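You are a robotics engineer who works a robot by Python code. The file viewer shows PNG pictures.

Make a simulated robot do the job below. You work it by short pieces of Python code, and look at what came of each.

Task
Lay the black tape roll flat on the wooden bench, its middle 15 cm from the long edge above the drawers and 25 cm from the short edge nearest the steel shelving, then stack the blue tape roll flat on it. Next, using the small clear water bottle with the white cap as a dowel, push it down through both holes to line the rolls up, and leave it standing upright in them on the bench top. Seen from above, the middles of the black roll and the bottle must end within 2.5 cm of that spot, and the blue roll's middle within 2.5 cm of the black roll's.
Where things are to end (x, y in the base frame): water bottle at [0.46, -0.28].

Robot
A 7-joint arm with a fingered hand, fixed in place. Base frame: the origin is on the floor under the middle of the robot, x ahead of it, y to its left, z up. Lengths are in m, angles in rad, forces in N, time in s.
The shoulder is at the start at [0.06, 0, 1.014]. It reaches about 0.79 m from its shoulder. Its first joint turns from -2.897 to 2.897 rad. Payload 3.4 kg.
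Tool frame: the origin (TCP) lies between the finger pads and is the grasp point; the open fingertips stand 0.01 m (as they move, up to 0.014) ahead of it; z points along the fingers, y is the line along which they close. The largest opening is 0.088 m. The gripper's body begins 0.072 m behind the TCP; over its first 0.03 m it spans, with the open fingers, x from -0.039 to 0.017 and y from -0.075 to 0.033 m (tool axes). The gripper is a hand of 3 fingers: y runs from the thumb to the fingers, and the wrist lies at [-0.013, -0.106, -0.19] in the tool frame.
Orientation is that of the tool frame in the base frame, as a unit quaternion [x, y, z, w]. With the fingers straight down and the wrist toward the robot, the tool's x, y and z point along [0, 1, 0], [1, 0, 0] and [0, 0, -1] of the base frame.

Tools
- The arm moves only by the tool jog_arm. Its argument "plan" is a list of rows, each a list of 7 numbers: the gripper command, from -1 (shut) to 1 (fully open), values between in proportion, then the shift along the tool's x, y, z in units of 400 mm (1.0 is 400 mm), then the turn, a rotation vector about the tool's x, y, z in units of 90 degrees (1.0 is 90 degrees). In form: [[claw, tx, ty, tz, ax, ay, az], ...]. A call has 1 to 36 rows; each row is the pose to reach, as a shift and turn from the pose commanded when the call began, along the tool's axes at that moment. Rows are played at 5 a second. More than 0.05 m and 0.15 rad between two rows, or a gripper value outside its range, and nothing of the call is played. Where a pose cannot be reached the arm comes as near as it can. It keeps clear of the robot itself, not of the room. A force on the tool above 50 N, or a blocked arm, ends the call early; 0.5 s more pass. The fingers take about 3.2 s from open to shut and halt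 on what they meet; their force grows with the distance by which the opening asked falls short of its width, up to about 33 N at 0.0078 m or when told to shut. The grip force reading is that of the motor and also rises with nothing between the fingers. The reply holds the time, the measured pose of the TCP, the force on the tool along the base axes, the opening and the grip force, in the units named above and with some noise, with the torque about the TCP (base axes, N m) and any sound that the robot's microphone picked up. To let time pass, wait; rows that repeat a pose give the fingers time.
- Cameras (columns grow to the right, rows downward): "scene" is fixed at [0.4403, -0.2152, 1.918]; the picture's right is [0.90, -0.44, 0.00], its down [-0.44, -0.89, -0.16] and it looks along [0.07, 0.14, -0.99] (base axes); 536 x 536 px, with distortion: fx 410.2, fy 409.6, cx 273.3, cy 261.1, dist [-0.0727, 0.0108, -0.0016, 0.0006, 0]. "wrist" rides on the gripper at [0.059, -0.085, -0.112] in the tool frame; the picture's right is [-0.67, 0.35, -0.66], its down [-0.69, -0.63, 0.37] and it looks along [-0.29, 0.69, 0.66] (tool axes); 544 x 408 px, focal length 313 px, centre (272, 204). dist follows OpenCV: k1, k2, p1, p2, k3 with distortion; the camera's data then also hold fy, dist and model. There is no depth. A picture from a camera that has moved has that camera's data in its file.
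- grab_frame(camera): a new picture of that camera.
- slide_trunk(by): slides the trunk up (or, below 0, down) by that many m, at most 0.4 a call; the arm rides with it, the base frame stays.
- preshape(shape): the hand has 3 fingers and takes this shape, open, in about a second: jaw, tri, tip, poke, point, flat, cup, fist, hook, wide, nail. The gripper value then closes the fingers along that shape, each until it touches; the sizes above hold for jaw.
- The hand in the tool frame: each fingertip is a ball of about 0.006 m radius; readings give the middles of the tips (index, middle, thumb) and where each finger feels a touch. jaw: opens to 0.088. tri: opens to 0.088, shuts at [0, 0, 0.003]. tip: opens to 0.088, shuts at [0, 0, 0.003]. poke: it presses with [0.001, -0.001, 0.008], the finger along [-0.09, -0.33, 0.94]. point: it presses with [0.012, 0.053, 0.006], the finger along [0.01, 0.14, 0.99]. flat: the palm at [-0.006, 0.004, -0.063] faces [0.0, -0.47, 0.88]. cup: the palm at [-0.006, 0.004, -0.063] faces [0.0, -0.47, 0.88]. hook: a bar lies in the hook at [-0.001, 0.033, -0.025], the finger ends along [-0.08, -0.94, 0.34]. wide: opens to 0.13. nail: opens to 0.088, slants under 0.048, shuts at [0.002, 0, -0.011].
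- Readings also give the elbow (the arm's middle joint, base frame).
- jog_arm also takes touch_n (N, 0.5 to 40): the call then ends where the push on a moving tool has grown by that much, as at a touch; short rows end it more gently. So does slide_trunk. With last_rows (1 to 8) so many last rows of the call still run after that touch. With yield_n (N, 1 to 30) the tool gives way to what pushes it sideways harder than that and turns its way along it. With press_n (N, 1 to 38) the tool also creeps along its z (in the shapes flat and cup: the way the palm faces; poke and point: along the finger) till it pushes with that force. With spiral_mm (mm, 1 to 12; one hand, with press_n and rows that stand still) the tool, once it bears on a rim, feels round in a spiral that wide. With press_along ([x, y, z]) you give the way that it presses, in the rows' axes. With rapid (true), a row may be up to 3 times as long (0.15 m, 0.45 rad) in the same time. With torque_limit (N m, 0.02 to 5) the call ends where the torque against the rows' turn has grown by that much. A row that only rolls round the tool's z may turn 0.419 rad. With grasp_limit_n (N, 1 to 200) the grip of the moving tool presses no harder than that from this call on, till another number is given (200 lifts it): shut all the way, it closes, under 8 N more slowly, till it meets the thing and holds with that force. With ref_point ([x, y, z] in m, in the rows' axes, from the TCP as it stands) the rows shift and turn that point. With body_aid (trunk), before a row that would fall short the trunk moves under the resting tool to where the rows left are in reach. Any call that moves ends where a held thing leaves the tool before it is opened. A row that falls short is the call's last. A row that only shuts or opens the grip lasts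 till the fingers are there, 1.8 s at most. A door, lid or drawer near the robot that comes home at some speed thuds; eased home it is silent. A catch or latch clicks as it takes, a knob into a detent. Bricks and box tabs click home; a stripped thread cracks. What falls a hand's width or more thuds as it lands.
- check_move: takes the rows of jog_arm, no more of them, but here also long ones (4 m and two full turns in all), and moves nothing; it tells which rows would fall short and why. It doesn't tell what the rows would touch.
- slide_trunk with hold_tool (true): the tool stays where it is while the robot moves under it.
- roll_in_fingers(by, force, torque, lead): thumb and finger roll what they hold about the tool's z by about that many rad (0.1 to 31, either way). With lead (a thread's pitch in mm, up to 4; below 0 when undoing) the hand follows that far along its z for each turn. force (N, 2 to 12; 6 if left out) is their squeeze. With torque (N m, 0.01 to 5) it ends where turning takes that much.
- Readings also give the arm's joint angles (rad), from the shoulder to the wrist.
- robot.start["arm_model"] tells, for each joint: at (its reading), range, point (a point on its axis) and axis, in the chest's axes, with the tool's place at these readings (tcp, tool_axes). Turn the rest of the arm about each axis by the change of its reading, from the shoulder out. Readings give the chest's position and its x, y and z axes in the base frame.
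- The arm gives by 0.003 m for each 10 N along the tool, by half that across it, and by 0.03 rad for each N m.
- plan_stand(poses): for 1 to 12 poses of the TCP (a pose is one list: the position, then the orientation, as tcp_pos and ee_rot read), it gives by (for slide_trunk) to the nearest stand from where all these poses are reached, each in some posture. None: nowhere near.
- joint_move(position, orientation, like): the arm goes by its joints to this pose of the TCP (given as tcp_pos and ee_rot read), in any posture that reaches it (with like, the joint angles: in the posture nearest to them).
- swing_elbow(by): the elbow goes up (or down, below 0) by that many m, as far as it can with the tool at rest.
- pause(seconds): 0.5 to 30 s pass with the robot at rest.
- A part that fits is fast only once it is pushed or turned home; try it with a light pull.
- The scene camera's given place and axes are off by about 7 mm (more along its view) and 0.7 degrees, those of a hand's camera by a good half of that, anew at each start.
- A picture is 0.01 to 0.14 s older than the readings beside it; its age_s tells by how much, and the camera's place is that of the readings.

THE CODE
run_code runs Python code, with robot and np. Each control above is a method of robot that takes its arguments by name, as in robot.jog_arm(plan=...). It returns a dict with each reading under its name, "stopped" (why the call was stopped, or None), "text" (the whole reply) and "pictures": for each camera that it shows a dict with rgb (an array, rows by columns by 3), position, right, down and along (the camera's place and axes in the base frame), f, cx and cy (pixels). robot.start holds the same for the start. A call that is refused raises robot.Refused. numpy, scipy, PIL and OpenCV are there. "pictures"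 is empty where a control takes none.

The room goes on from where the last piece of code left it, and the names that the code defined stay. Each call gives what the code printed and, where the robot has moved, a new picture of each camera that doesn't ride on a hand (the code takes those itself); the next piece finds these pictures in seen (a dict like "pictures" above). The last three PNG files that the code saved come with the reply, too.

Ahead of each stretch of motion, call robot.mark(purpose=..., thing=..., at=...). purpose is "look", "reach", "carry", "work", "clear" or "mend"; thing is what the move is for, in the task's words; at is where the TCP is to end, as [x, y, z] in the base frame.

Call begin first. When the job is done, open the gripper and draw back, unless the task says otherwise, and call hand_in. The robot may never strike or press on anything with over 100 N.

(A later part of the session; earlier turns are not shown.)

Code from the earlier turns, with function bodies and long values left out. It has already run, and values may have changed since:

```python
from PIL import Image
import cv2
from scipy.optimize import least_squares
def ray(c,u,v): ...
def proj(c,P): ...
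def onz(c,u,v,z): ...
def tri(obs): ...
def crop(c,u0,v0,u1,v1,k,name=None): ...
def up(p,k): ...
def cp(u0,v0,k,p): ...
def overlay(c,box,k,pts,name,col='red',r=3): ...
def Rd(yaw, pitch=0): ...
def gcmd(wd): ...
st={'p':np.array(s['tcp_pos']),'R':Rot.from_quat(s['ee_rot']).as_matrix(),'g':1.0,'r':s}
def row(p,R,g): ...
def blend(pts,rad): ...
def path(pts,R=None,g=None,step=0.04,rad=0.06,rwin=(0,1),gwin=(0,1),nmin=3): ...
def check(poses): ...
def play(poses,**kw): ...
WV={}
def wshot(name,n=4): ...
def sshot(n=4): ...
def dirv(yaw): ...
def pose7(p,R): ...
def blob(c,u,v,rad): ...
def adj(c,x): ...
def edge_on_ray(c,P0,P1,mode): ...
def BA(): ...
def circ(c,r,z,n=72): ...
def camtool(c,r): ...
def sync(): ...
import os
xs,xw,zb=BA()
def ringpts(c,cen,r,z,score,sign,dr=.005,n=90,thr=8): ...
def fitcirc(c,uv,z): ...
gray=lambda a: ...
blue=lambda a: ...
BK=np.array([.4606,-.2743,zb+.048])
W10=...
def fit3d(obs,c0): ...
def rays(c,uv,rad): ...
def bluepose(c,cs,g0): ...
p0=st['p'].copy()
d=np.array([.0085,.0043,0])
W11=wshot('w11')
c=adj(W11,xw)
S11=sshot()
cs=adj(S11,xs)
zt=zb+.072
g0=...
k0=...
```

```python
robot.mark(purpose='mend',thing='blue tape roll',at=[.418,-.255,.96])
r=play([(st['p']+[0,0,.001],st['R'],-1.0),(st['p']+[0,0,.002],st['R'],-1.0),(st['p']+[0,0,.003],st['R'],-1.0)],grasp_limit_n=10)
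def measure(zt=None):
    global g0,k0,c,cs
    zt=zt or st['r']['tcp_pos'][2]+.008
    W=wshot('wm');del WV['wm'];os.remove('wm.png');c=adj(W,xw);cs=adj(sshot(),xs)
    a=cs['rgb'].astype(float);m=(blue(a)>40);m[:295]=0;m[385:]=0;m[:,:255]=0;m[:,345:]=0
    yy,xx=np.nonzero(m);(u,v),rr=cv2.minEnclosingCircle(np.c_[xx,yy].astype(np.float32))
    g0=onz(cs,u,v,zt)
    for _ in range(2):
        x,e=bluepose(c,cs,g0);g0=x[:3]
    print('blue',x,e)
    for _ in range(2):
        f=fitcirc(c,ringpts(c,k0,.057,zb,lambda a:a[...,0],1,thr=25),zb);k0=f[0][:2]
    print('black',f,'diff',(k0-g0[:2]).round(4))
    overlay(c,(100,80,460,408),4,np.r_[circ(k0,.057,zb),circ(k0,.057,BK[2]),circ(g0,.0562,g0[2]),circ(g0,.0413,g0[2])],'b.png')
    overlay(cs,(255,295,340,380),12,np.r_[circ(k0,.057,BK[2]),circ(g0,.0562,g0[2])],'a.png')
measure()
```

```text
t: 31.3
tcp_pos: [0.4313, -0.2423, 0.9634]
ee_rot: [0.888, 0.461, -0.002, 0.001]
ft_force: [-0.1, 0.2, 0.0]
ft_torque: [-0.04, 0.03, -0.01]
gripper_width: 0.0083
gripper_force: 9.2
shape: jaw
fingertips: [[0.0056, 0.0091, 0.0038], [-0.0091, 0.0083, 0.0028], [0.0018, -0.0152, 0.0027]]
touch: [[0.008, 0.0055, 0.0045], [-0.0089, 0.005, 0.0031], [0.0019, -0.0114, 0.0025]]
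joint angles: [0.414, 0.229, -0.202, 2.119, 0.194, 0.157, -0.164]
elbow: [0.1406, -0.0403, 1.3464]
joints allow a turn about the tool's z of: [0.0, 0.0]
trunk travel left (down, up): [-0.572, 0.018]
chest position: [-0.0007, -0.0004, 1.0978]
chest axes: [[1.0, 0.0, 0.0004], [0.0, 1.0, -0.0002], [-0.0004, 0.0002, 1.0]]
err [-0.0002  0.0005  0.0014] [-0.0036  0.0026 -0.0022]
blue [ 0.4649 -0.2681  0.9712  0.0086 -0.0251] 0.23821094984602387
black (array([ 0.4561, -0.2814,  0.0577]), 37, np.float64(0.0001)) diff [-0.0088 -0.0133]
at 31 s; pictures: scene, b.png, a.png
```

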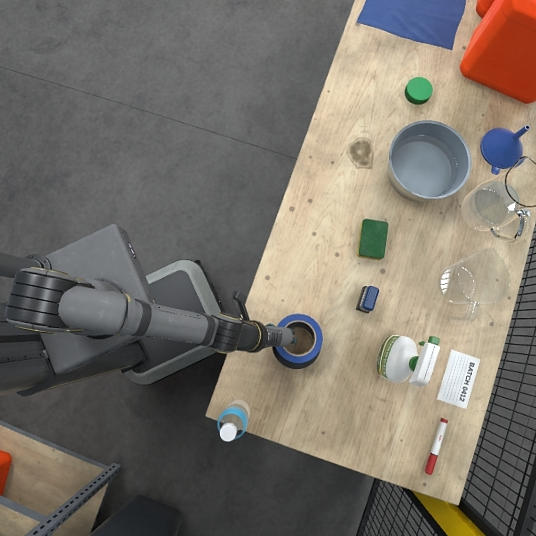

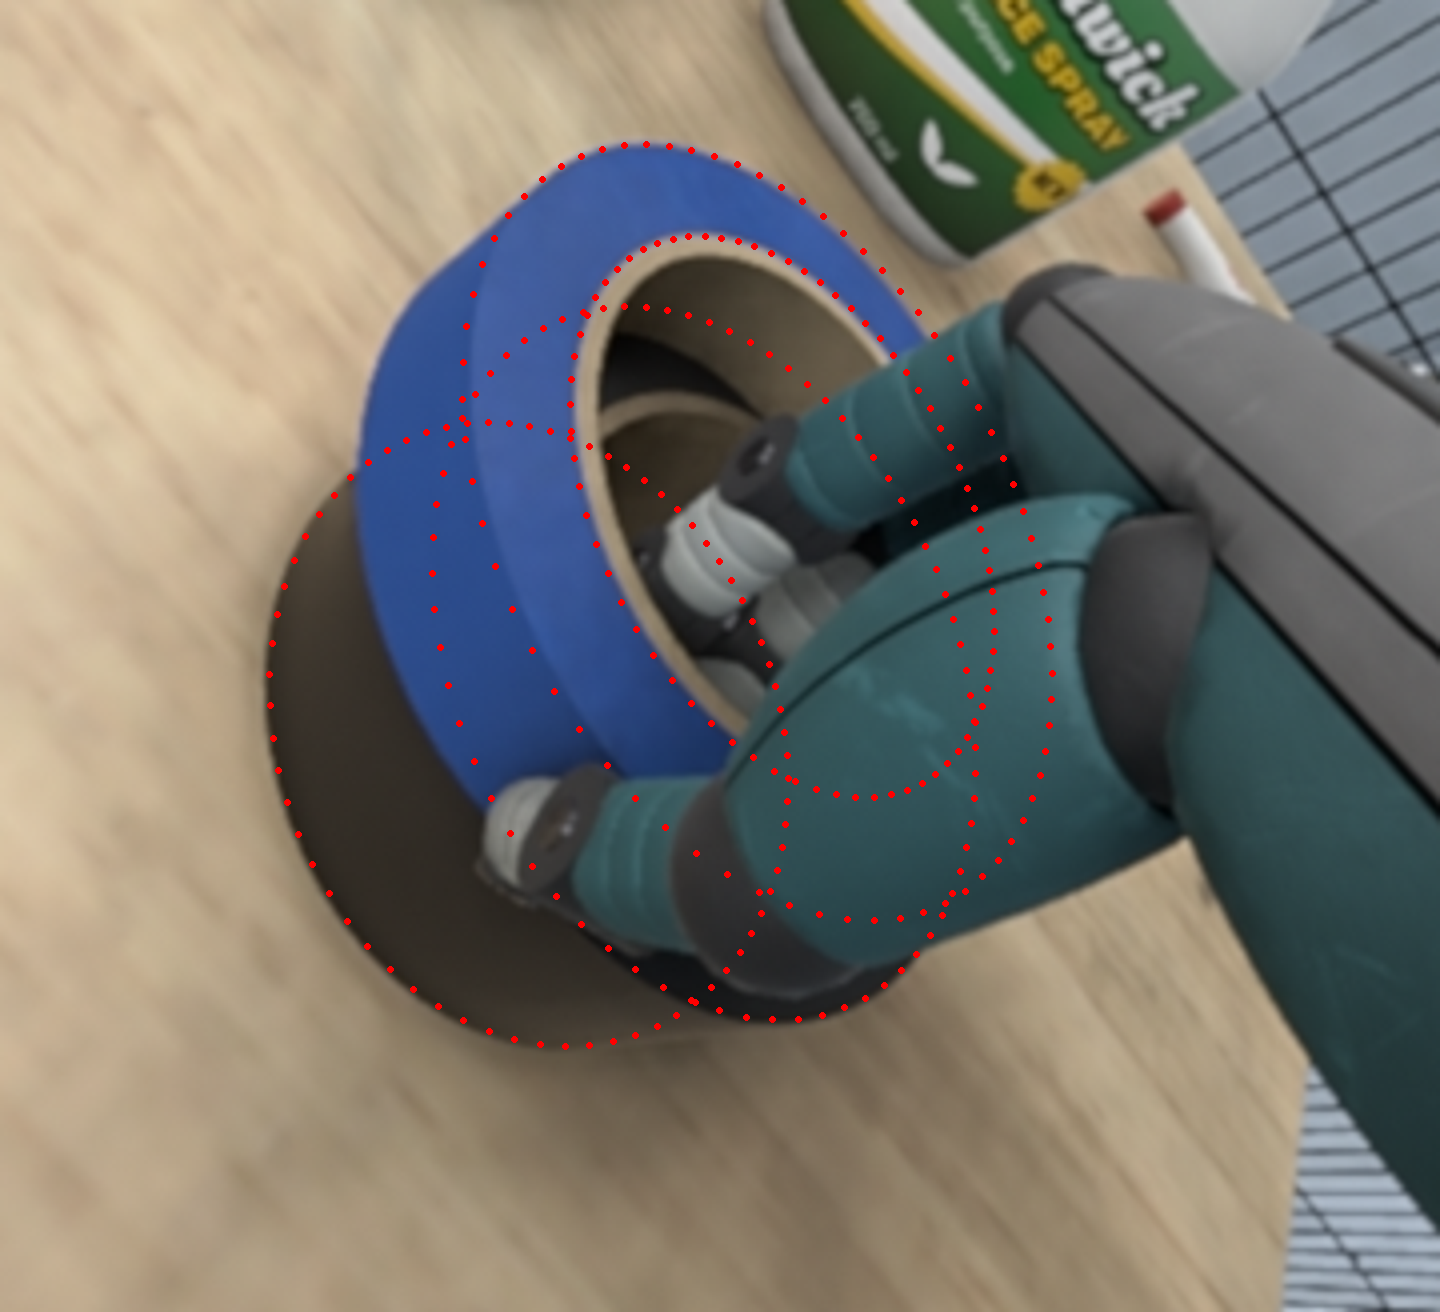

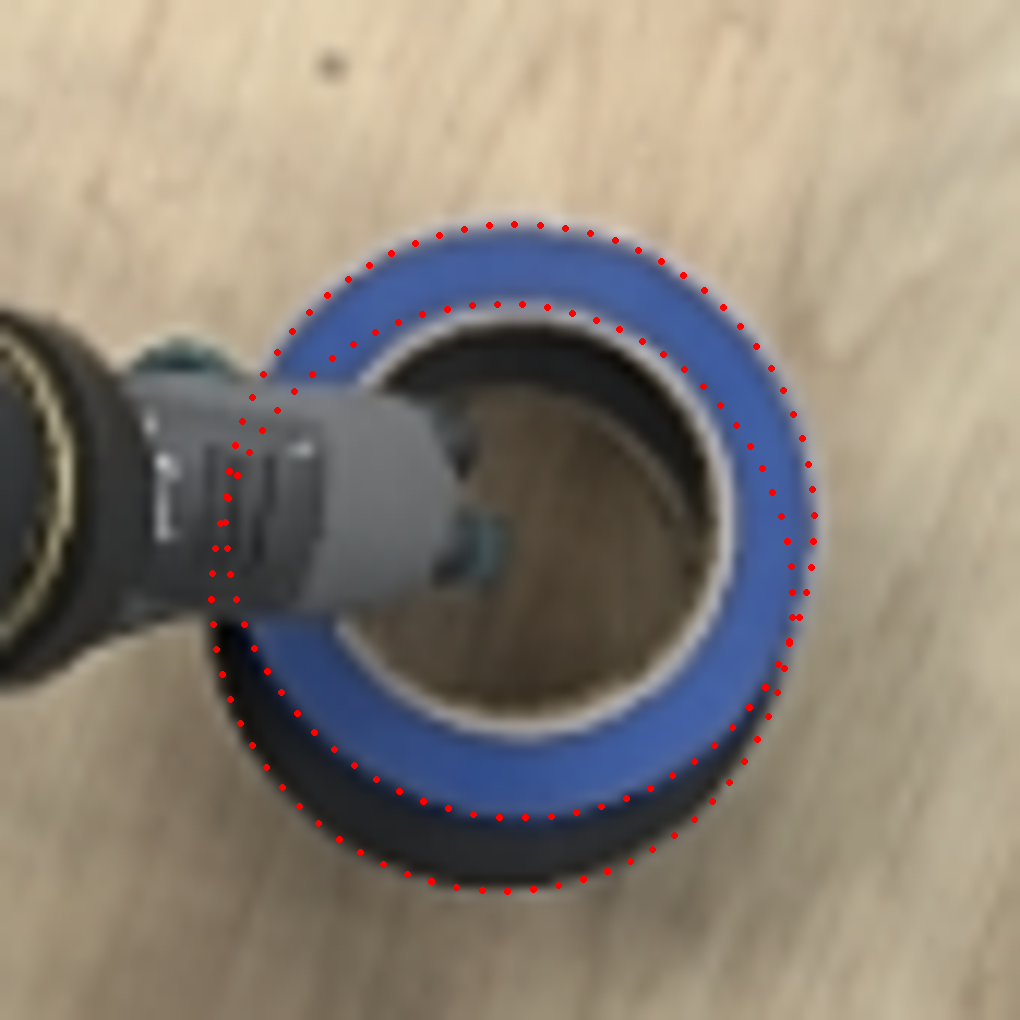

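```python
p0=st['p'].copy();d=np.array([-.0088,-.0130,0])
robot.mark(purpose='mend',thing='blue tape roll',at=(p0+d+[0,0,-.003]).tolist())
r=play([(p0+d*a+[0,0,z],st['R'],-1.0) for a,z in [(.15,.002),(.45,.003),(.75,.003),(.95,.002),(1,0),(1,-.002),(1,-.003)]],touch_n=6)
measure()
```

```text
t: 33.0
tcp_pos: [0.4231, -0.2569, 0.9607]
ee_rot: [0.888, 0.461, -0.002, 0.001]
ft_force: [0.8, -0.4, 1.5]
ft_torque: [-0.04, 0.0, -0.02]
gripper_width: 0.0086
gripper_force: 10.2
shape: jaw
fingertips: [[0.0056, 0.0078, 0.0038], [-0.0093, 0.0097, 0.003], [0.0015, -0.0144, 0.0032]]
touch: [[0.0074, 0.0055, 0.0038], [-0.0101, 0.0058, 0.003], [0.002, -0.0116, 0.0028]]
joint angles: [0.543, 0.236, -0.112, 2.117, 0.265, 0.15, -0.279]
elbow: [0.1372, -0.0523, 1.3441]
joints allow a turn about the tool's z of: [0.0, 0.0]
trunk travel left (down, up): [-0.572, 0.018]
chest position: [-0.0008, -0.0003, 1.0979]
chest axes: [[1.0, 0.0, 0.0004], [0.0, 1.0, -0.0002], [-0.0004, 0.0002, 1.0]]
err [ 0.0004 -0.0011  0.0017] [-0.0036  0.0026 -0.0022]
blue [ 0.4588 -0.278   0.97    0.0119  0.0022] 0.24869180156745357
black (array([ 0.4562, -0.2814,  0.0577]), 41, np.float64(0.0)) diff [-0.0026 -0.0034]
at 33 s; pictures: scene, b.png, a.png
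```

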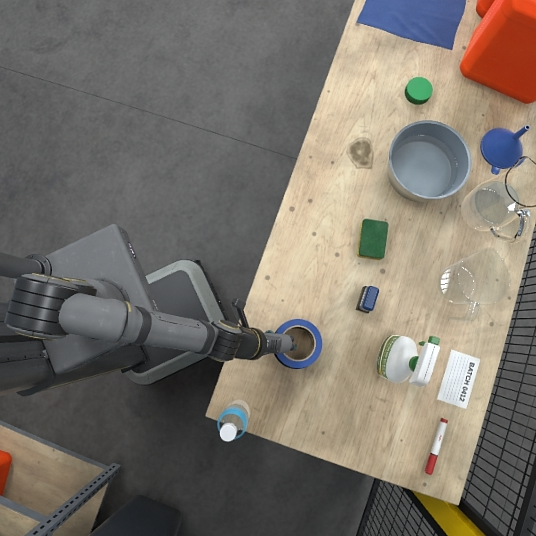

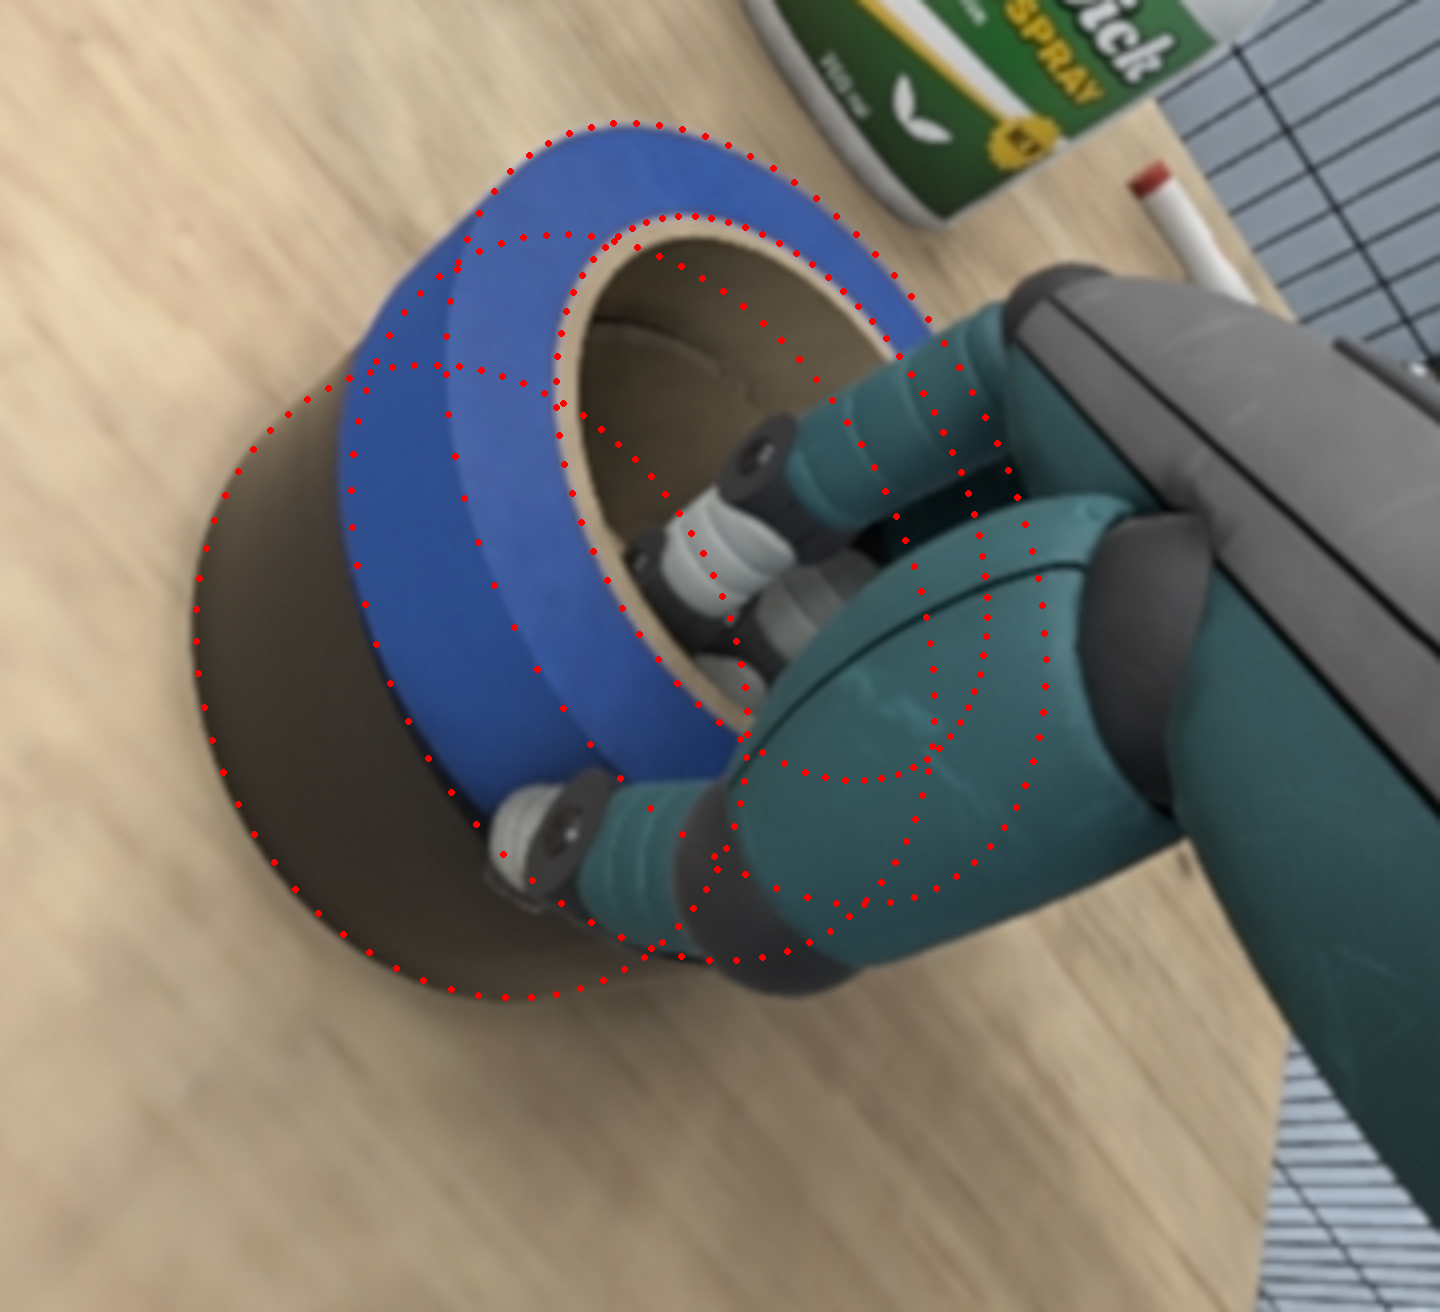

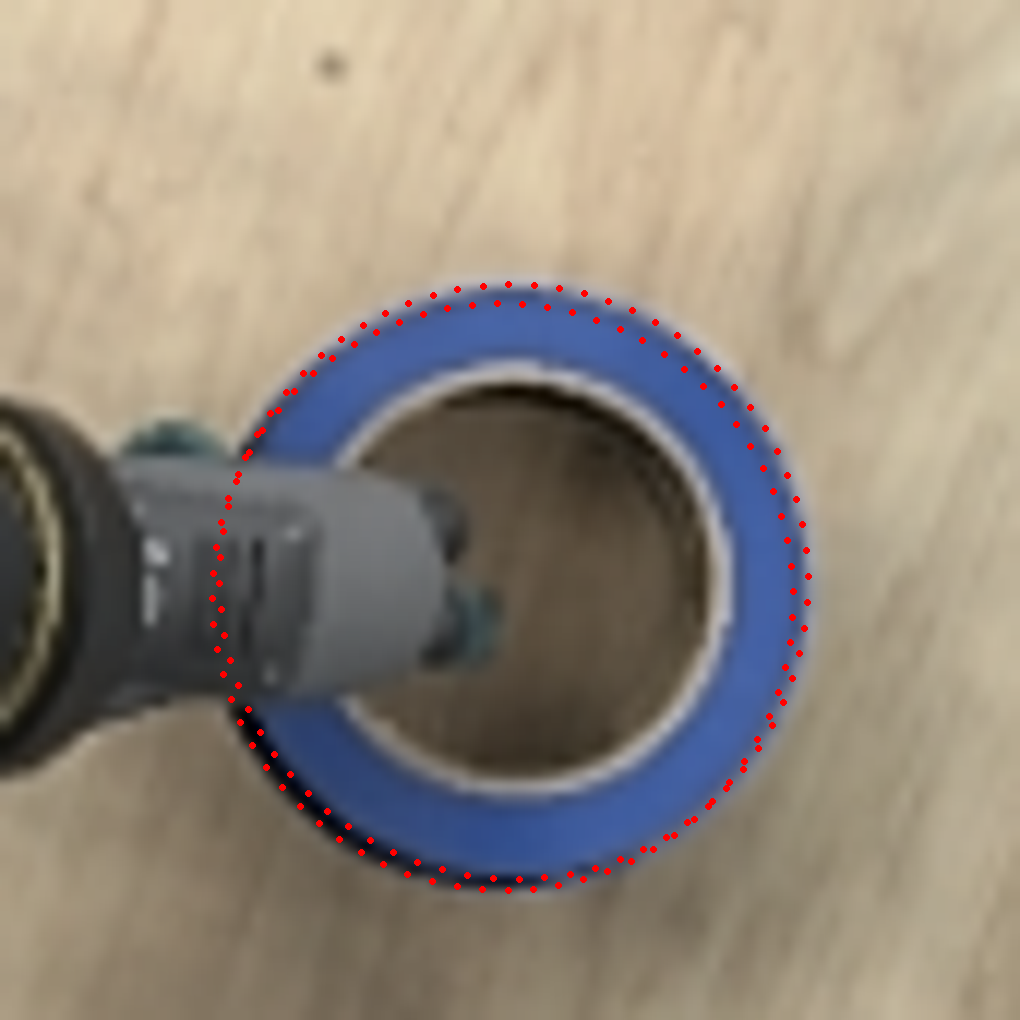

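```python
Sb=adj(sshot(8),xs)
base=onz(Sb,*cp(195,380,12,(515,383)),zb);print(base)
for h in (.16,.18,.2,.22):
    g=onz(Sb,*cp(195,380,12,(395,643)),zb+h);print(h,g)
im=crop(Sb,205,390,265,450,20);a=np.array(im).astype(float);Image.fromarray(np.clip((a-110)*2.5,0,255).astype(np.uint8)).save('a.png')
overlay(Sb,(205,390,265,450),20,np.r_[circ(base,.031,zb,36),circ(base,.033,zb+.11,36),circ(base,.0155,zb+.2,24)],'b.png')
```

```text
[ 0.2568413  -0.368733    0.89551535]
0.16 [ 0.24750122 -0.37597448  1.05551535]
0.18 [ 0.25181804 -0.37234652  1.07551535]
0.2 [ 0.25613486 -0.36871857  1.09551535]
0.22 [ 0.26045168 -0.36509061  1.11551535]
at 33 s; pictures: a.png, b.png
```

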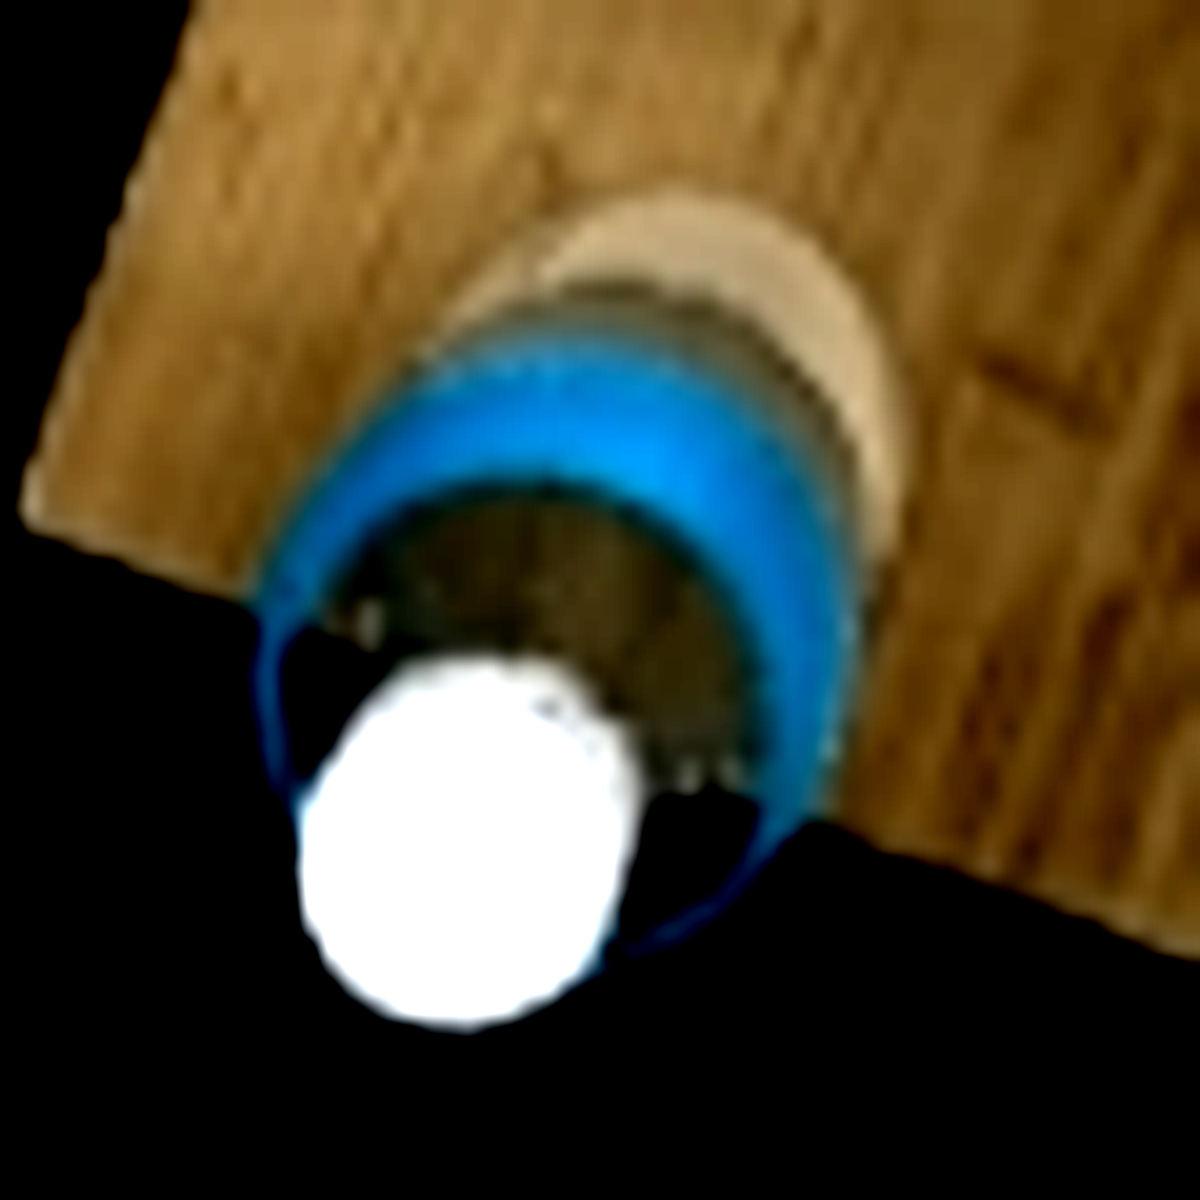

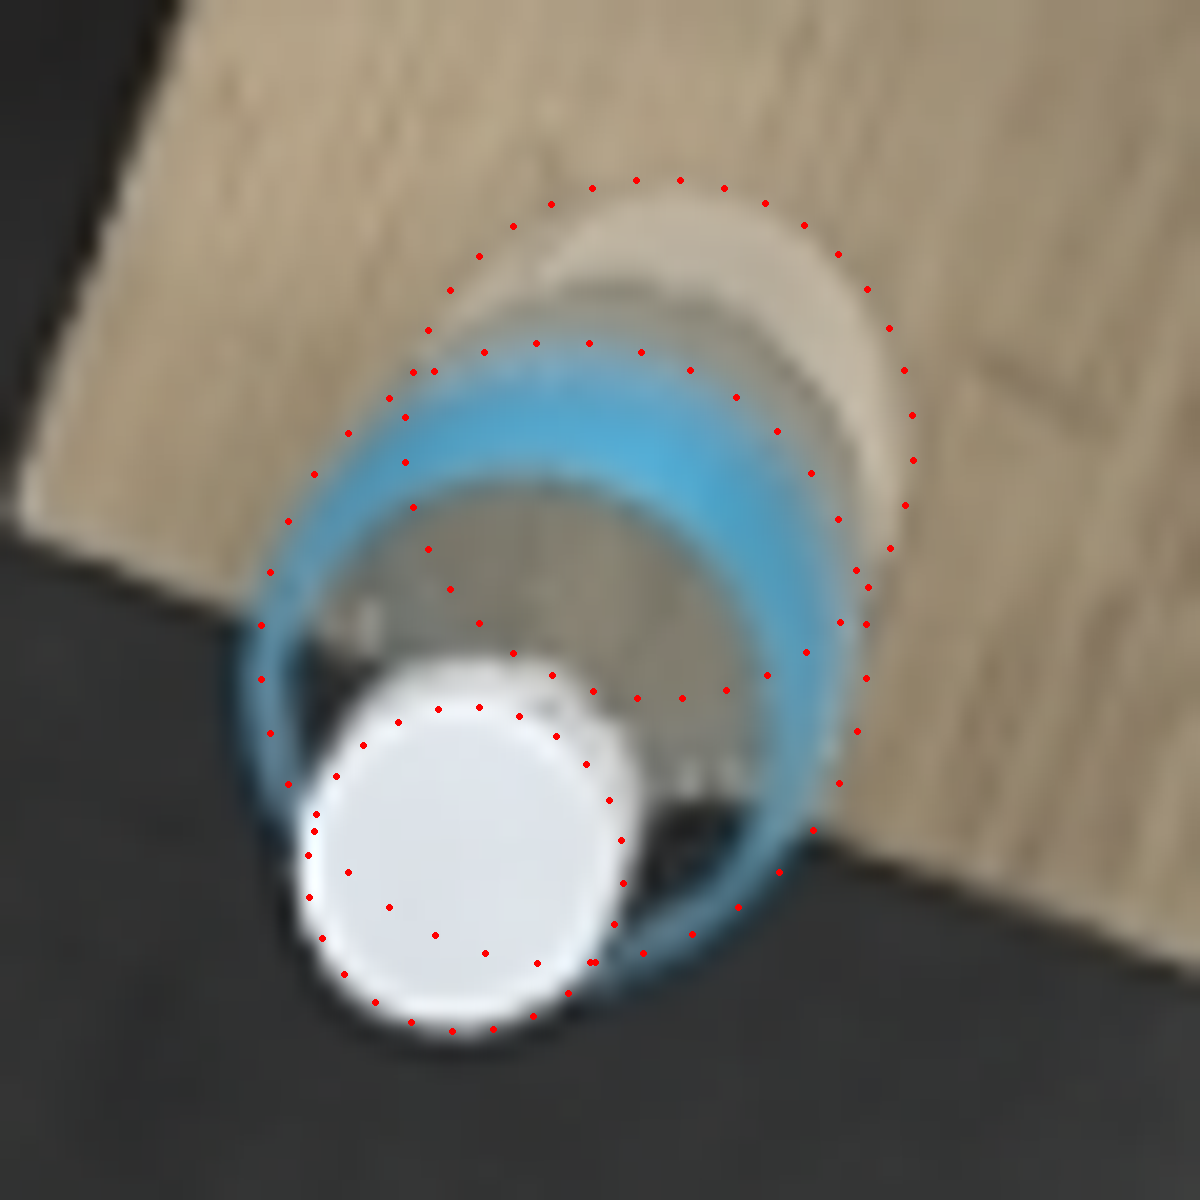

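```python
robot.mark(purpose='clear',thing='blue tape roll',at=(st['p']+[0,0,.08]).tolist())
r=play([(st['p'],st['R'],gcmd(.056))])
pp=path([st['p']+[0,0,.09],[.32,-.325,1.17],[.256,-.369,1.155]],Rd(-50),gcmd(.062),step=.04,rad=.05,rwin=(.2,1),gwin=(.4,.8))
c_=check(pp)
if 'every row is in reach' in c_['text'] and r['gripper_width']>.04:
    robot.mark(purpose='reach',thing='water bottle',at=[.256,-.369,1.09])
    r=play(pp)
    W12=wshot('w12');del WV['w12'];c=adj(W12,xw);cs=adj(sshot(),xs)
    overlay(c,(0,140,340,408),5,np.r_[circ(base,.031,zb,36),circ(base,.033,zb+.11,36),circ(base,.0155,zb+.2,24)],'b.png')
    print(fitcirc(cs,ringpts(cs,g0,.041,.969,blue,1),.969))
    crop(cs,255,300,340,385,12,'a.png')
```

```text
t: 34.5
tcp_pos: [0.4226, -0.2547, 0.9579]
ee_rot: [0.888, 0.461, -0.002, 0.001]
ft_force: [-0.9, -1.0, -0.2]
mean force: [0.31, -0.35, 0.79]
ft_torque: [-0.01, -0.01, 0.0]
gripper_width: 0.0543
gripper_force: 0.0
shape: jaw
fingertips: [[0.005, 0.0336, 0.003], [-0.0096, 0.0342, 0.003], [0.0003, -0.0329, 0.0031]]
joint angles: [0.55, 0.237, -0.106, 2.119, 0.269, 0.148, -0.284]
elbow: [0.1372, -0.0523, 1.3441]
joints allow a turn about the tool's z of: [0.0, 0.0]
trunk travel left (down, up): [-0.572, 0.018]
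chest position: [-0.0008, -0.0004, 1.0978]
chest axes: [[1.0, 0.0, 0.0004], [0.0, 1.0, -0.0002], [-0.0004, 0.0002, 1.0]]
err [-0.0001  0.0011 -0.0011] [-0.0036  0.0026 -0.0022]
every row is in reach
fingertips at the last pose, as now bent (base frame): [[0.282, -0.391, 1.153], [0.271, -0.4, 1.153], [0.234, -0.342, 1.153]]
t: 37.6
tcp_pos: [0.2566, -0.3682, 1.1543]
ee_rot: [0.94, 0.342, -0.001, 0.002]
ft_force: [0.2, 0.7, -0.2]
ft_torque: [0.06, 0.01, 0.0]
gripper_width: 0.0614
gripper_force: 0.0
shape: jaw
fingertips: [[0.0051, 0.0372, 0.0024], [-0.0097, 0.0373, 0.0025], [-0.0001, -0.0362, 0.0027]]
joint angles: [0.62, -0.126, -0.522, 1.841, 0.152, 0.789, -0.36]
elbow: [0.0473, -0.01, 1.363]
joints allow a turn about the tool's z of: [2.269, -1.745]
trunk travel left (down, up): [-0.572, 0.018]
chest position: [-0.0011, -0.0005, 1.0978]
chest axes: [[1.0, 0.0, 0.0008], [0.0, 1.0, -0.0001], [-0.0008, 0.0001, 1.0]]
err [ 0.0006  0.0008 -0.0007] [-0.0044  0.0005 -0.0002]
(array([ 0.4589, -0.2783,  0.0412]), 90, np.float64(0.0001))
at 38 s; pictures: scene, w12.png, b.png, a.png
```

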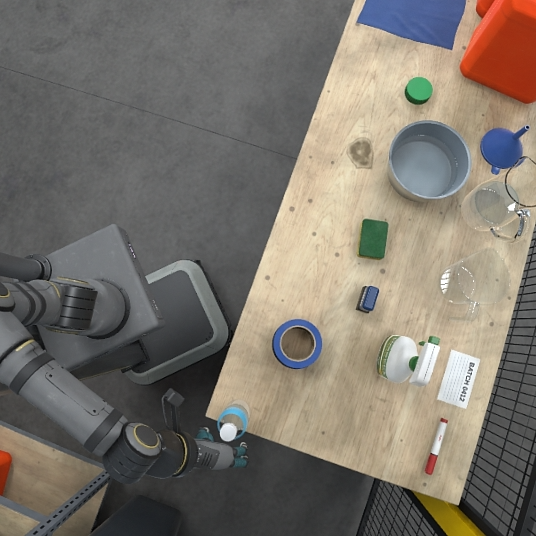

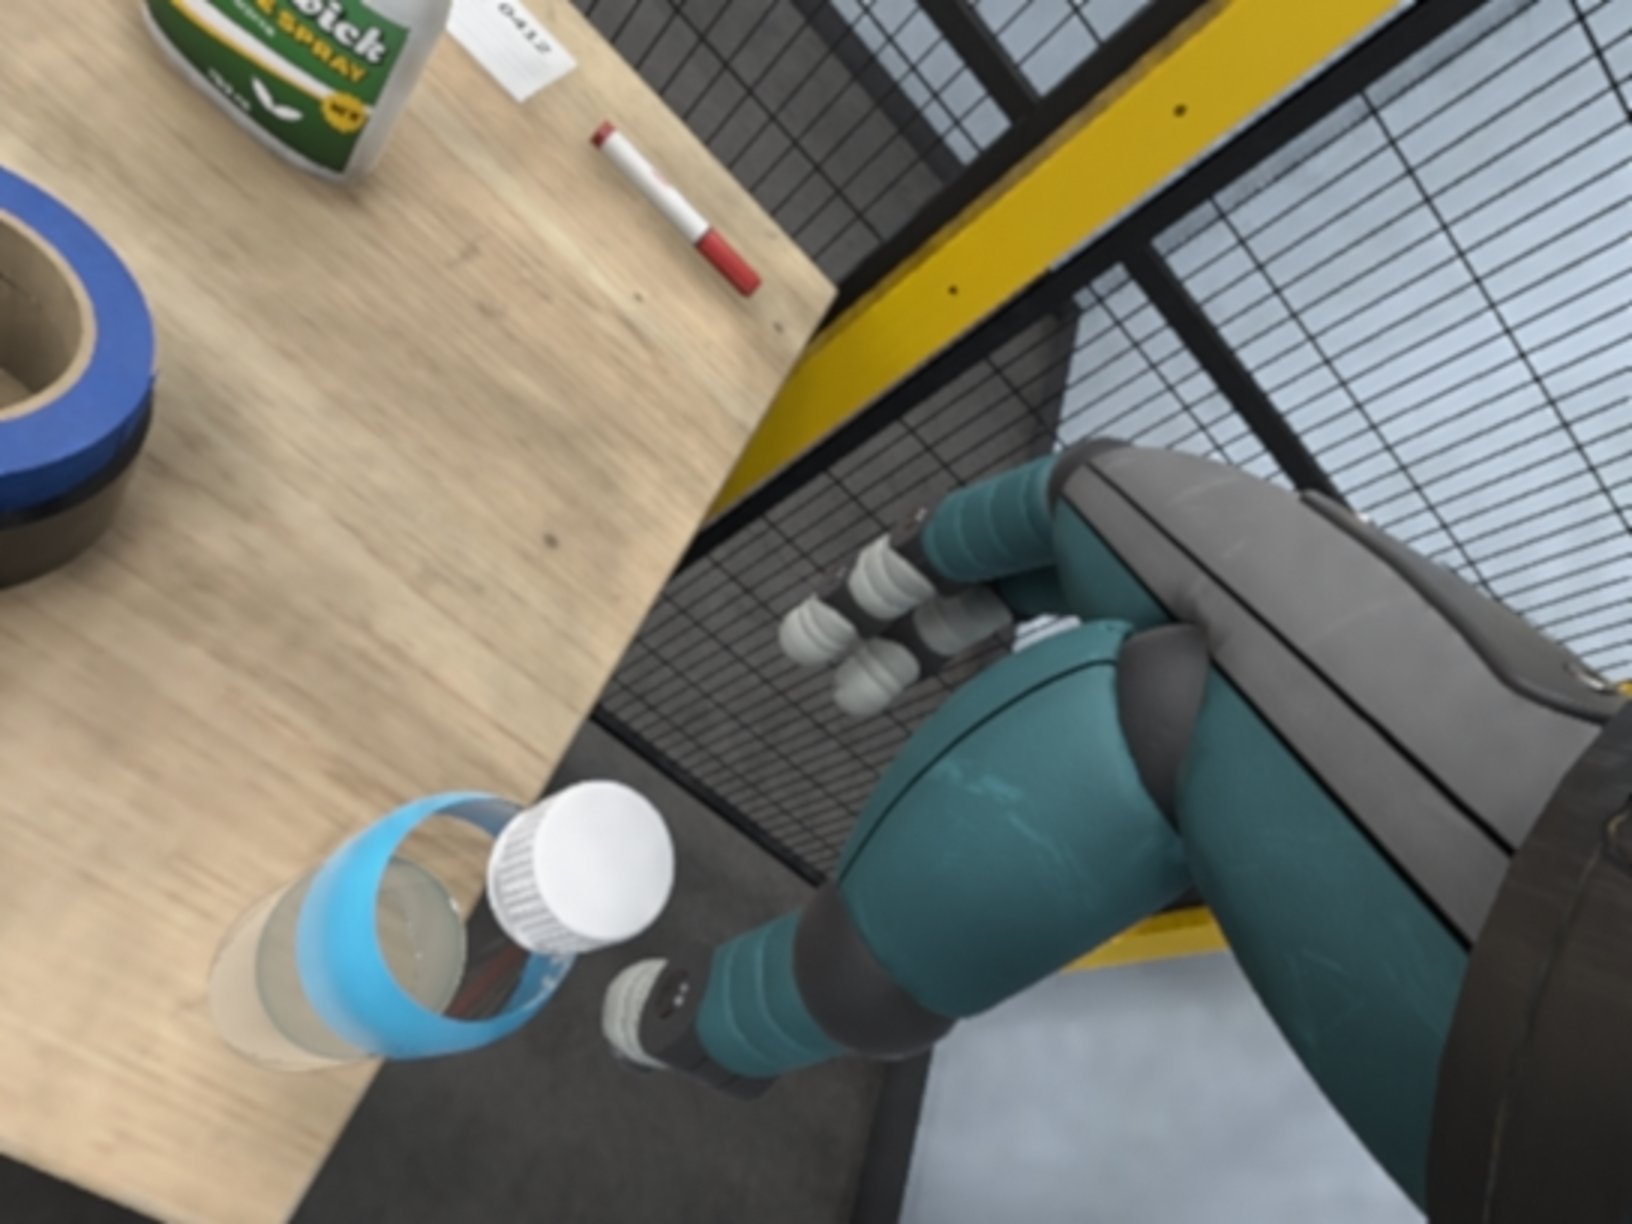

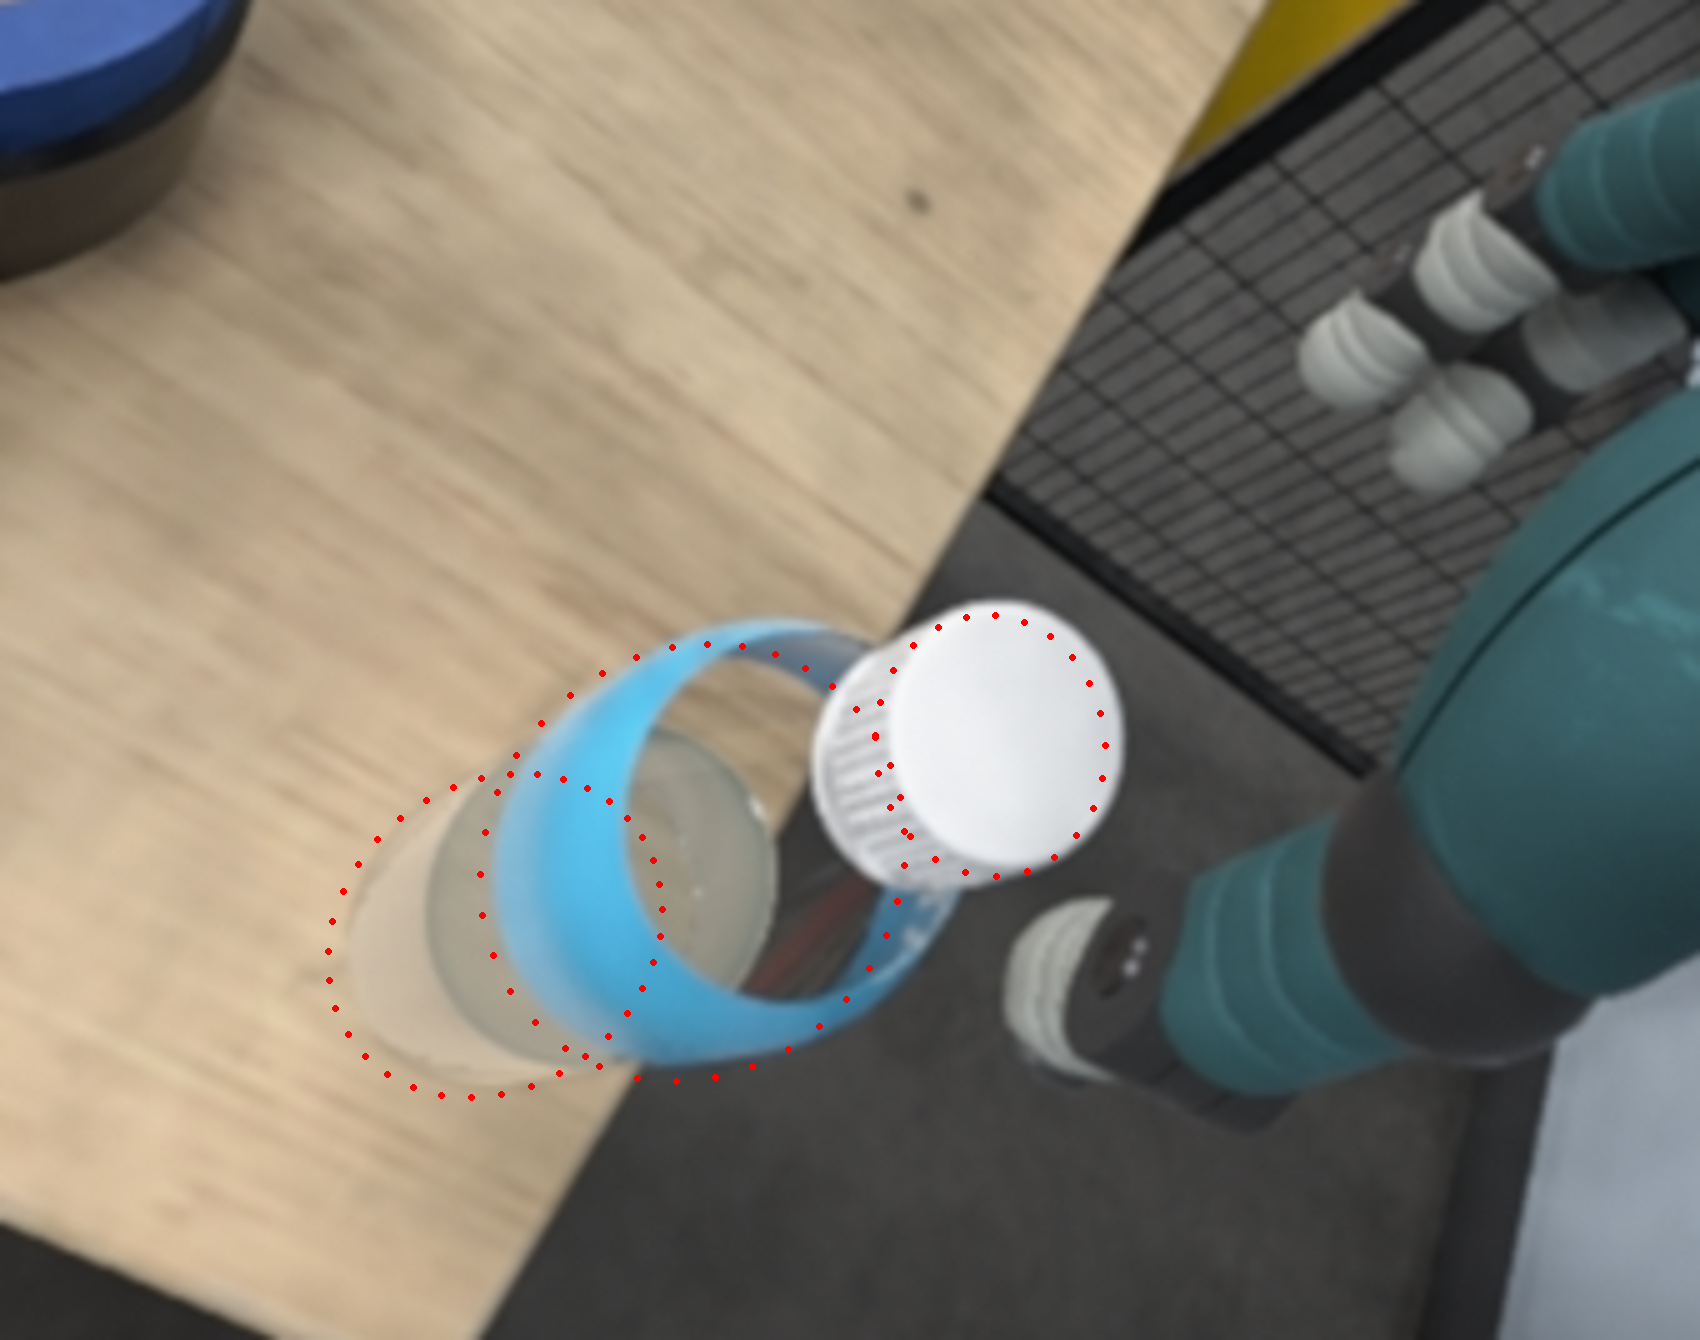

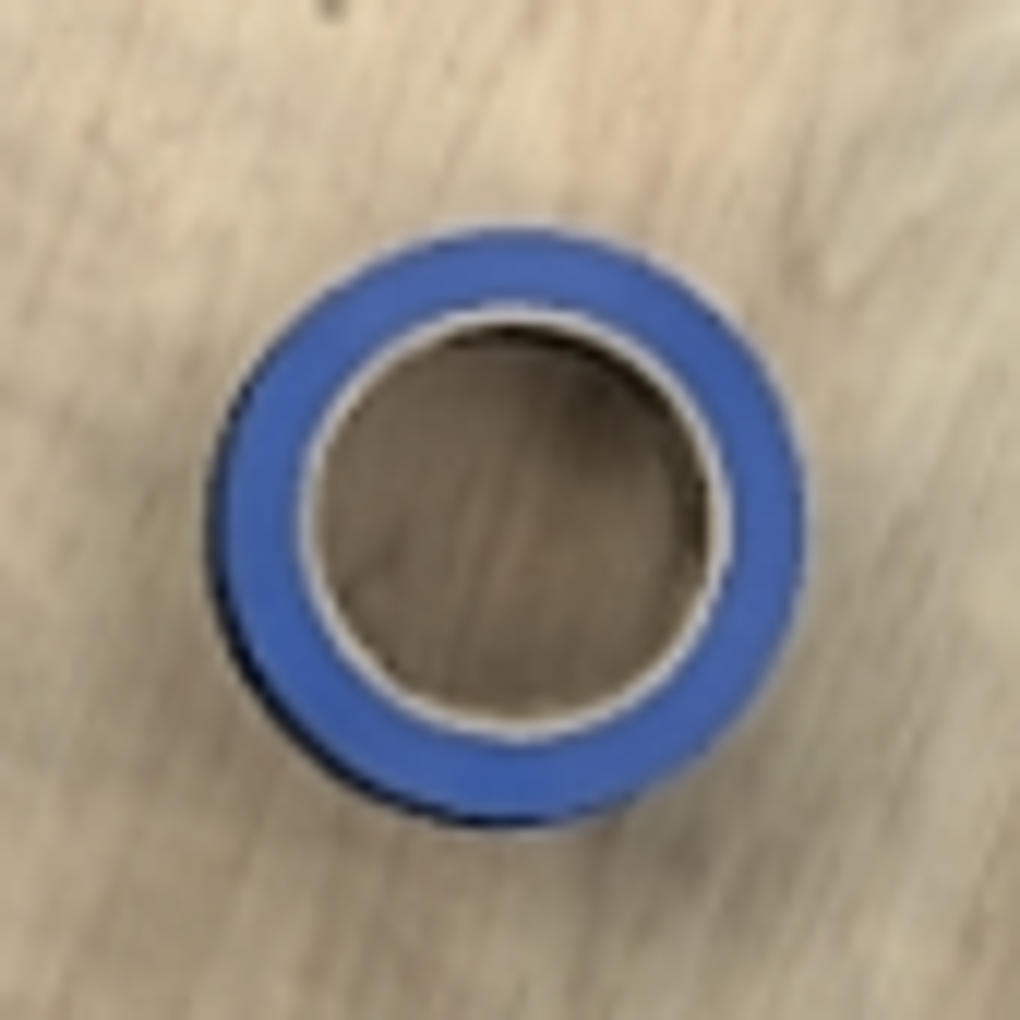

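```python
capc,e=tri([(c,*cp(0,140,5,(1007,733))),(Sb,*cp(205,390,20,(462,868)))]);print(capc,e)
print('knot',onz(c,*blob(W12,*up((550,541),3),4),zb),onz(Sb,*blob(Sb,*up((969,1298),3),3),zb))
overlay(c,(50,240,250,380),8,np.r_[circ(capc,.0155,capc[2],36),circ(capc,.016,capc[2]-.018,36),circ(capc,.0325,zb+.135,48),circ(capc,.0315,zb+.012,48),circ(capc,.027,zb,24)],'b.png')
```

```text
[ 0.2573405  -0.36785407  1.09967041] [np.float64(0.00016827168226775328), np.float64(0.00016827168226791857)]
knot [ 0.4228069  -0.50414827  0.89551535] [ 0.42186707 -0.50278128  0.89551535]
at 38 s; pictures: b.png
```

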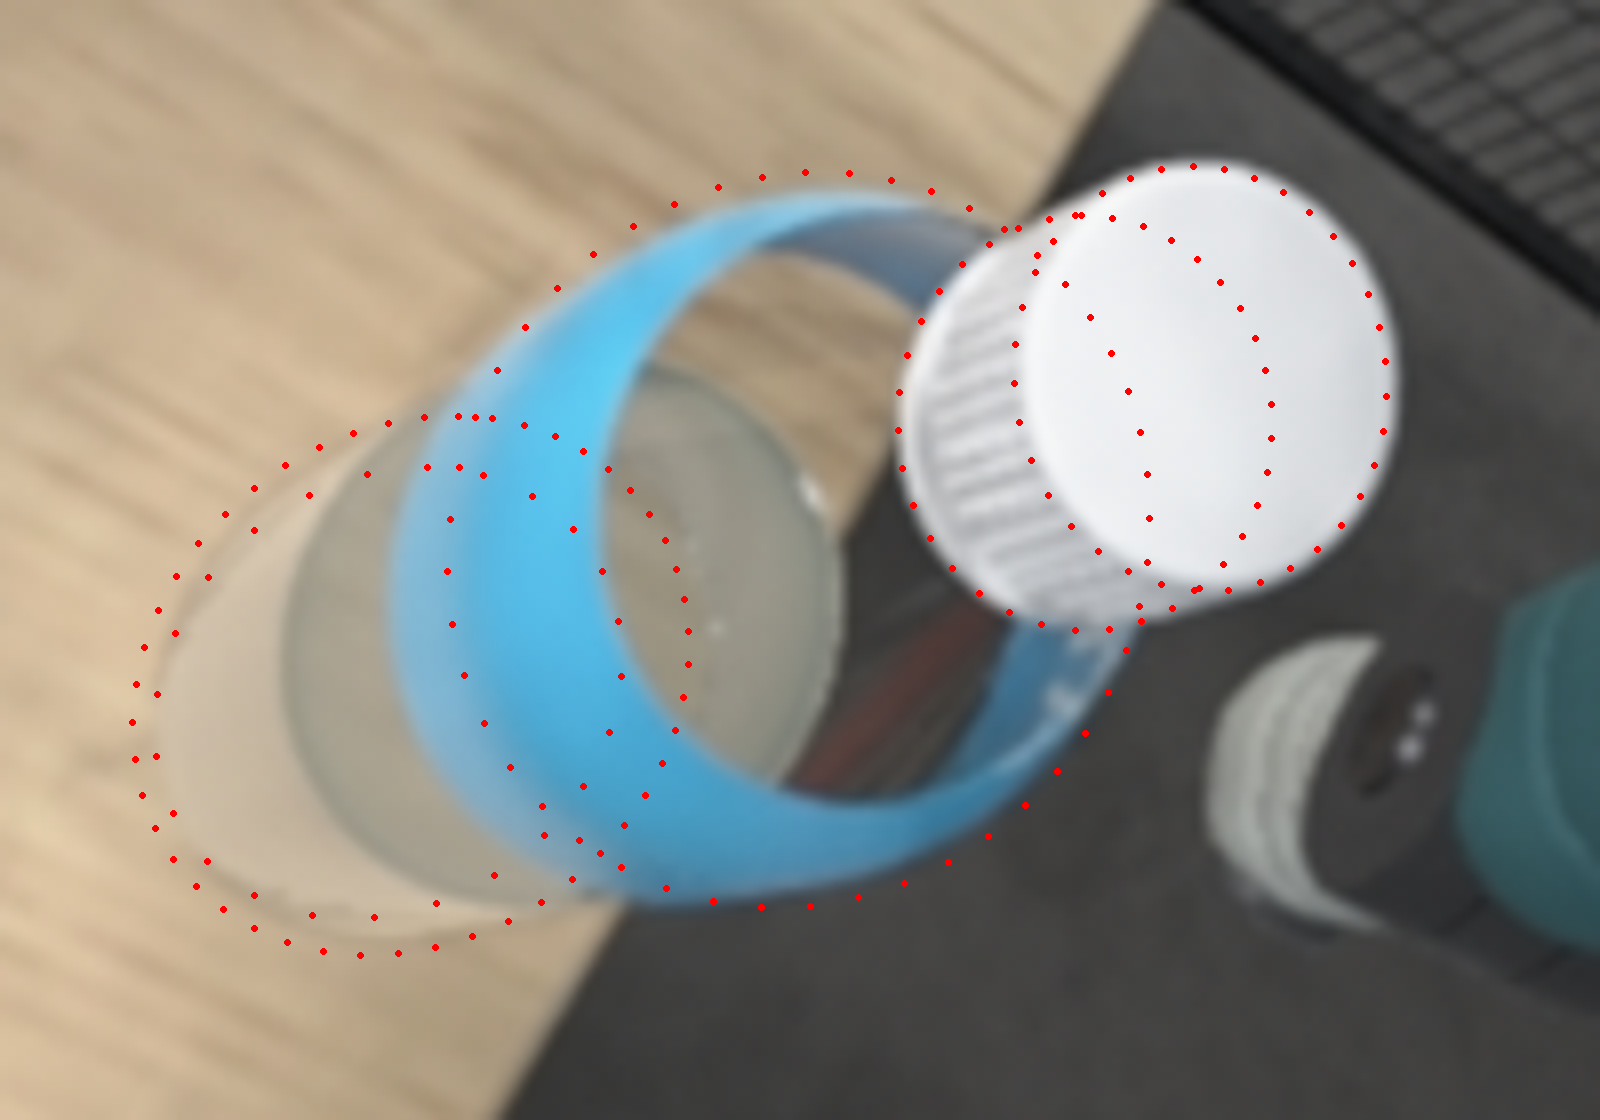

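```python
r=play(path([[.2578,-.3676,1.0925]],g=gcmd(.056),step=.018))
W13=wshot('w13');del WV['w13'];c=adj(W13,xw);os.remove('w13.png')
overlay(c,(50,150,370,408),5,np.r_[circ(capc,.0155,capc[2],36),circ(capc,.016,capc[2]-.018,36),circ(capc,.031,zb+.135,48),circ(capc,.027,zb,24)],'a.png')
uv=proj(c,capc)[0].round().astype(int);print(uv,c['rgb'][uv[1]-6,uv[0]-12])
```

```text
t: 39.5
tcp_pos: [0.2562, -0.3681, 1.093]
ee_rot: [0.94, 0.342, -0.001, 0.003]
ft_force: [0.2, 0.2, -0.1]
ft_torque: [-0.04, 0.03, -0.01]
gripper_width: 0.0567
gripper_force: 0.1
shape: jaw
fingertips: [[0.0049, 0.0347, 0.003], [-0.009, 0.0337, 0.0033], [0.0002, -0.0348, 0.0029]]
joint angles: [0.609, -0.089, -0.548, 2.007, 0.229, 0.597, -0.447]
elbow: [0.0565, -0.0172, 1.3596]
joints allow a turn about the tool's z of: [2.618, -2.094]
trunk travel left (down, up): [-0.572, 0.018]
chest position: [-0.0011, -0.0005, 1.0978]
chest axes: [[1.0, 0.0, 0.0007], [0.0, 1.0, -0.0001], [-0.0007, 0.0001, 1.0]]
err [-0.0016 -0.0005  0.0005] [-0.0063 -0.0002 -0.0002]
[271 261] [205 208 211]
at 39 s; pictures: scene, a.png
```

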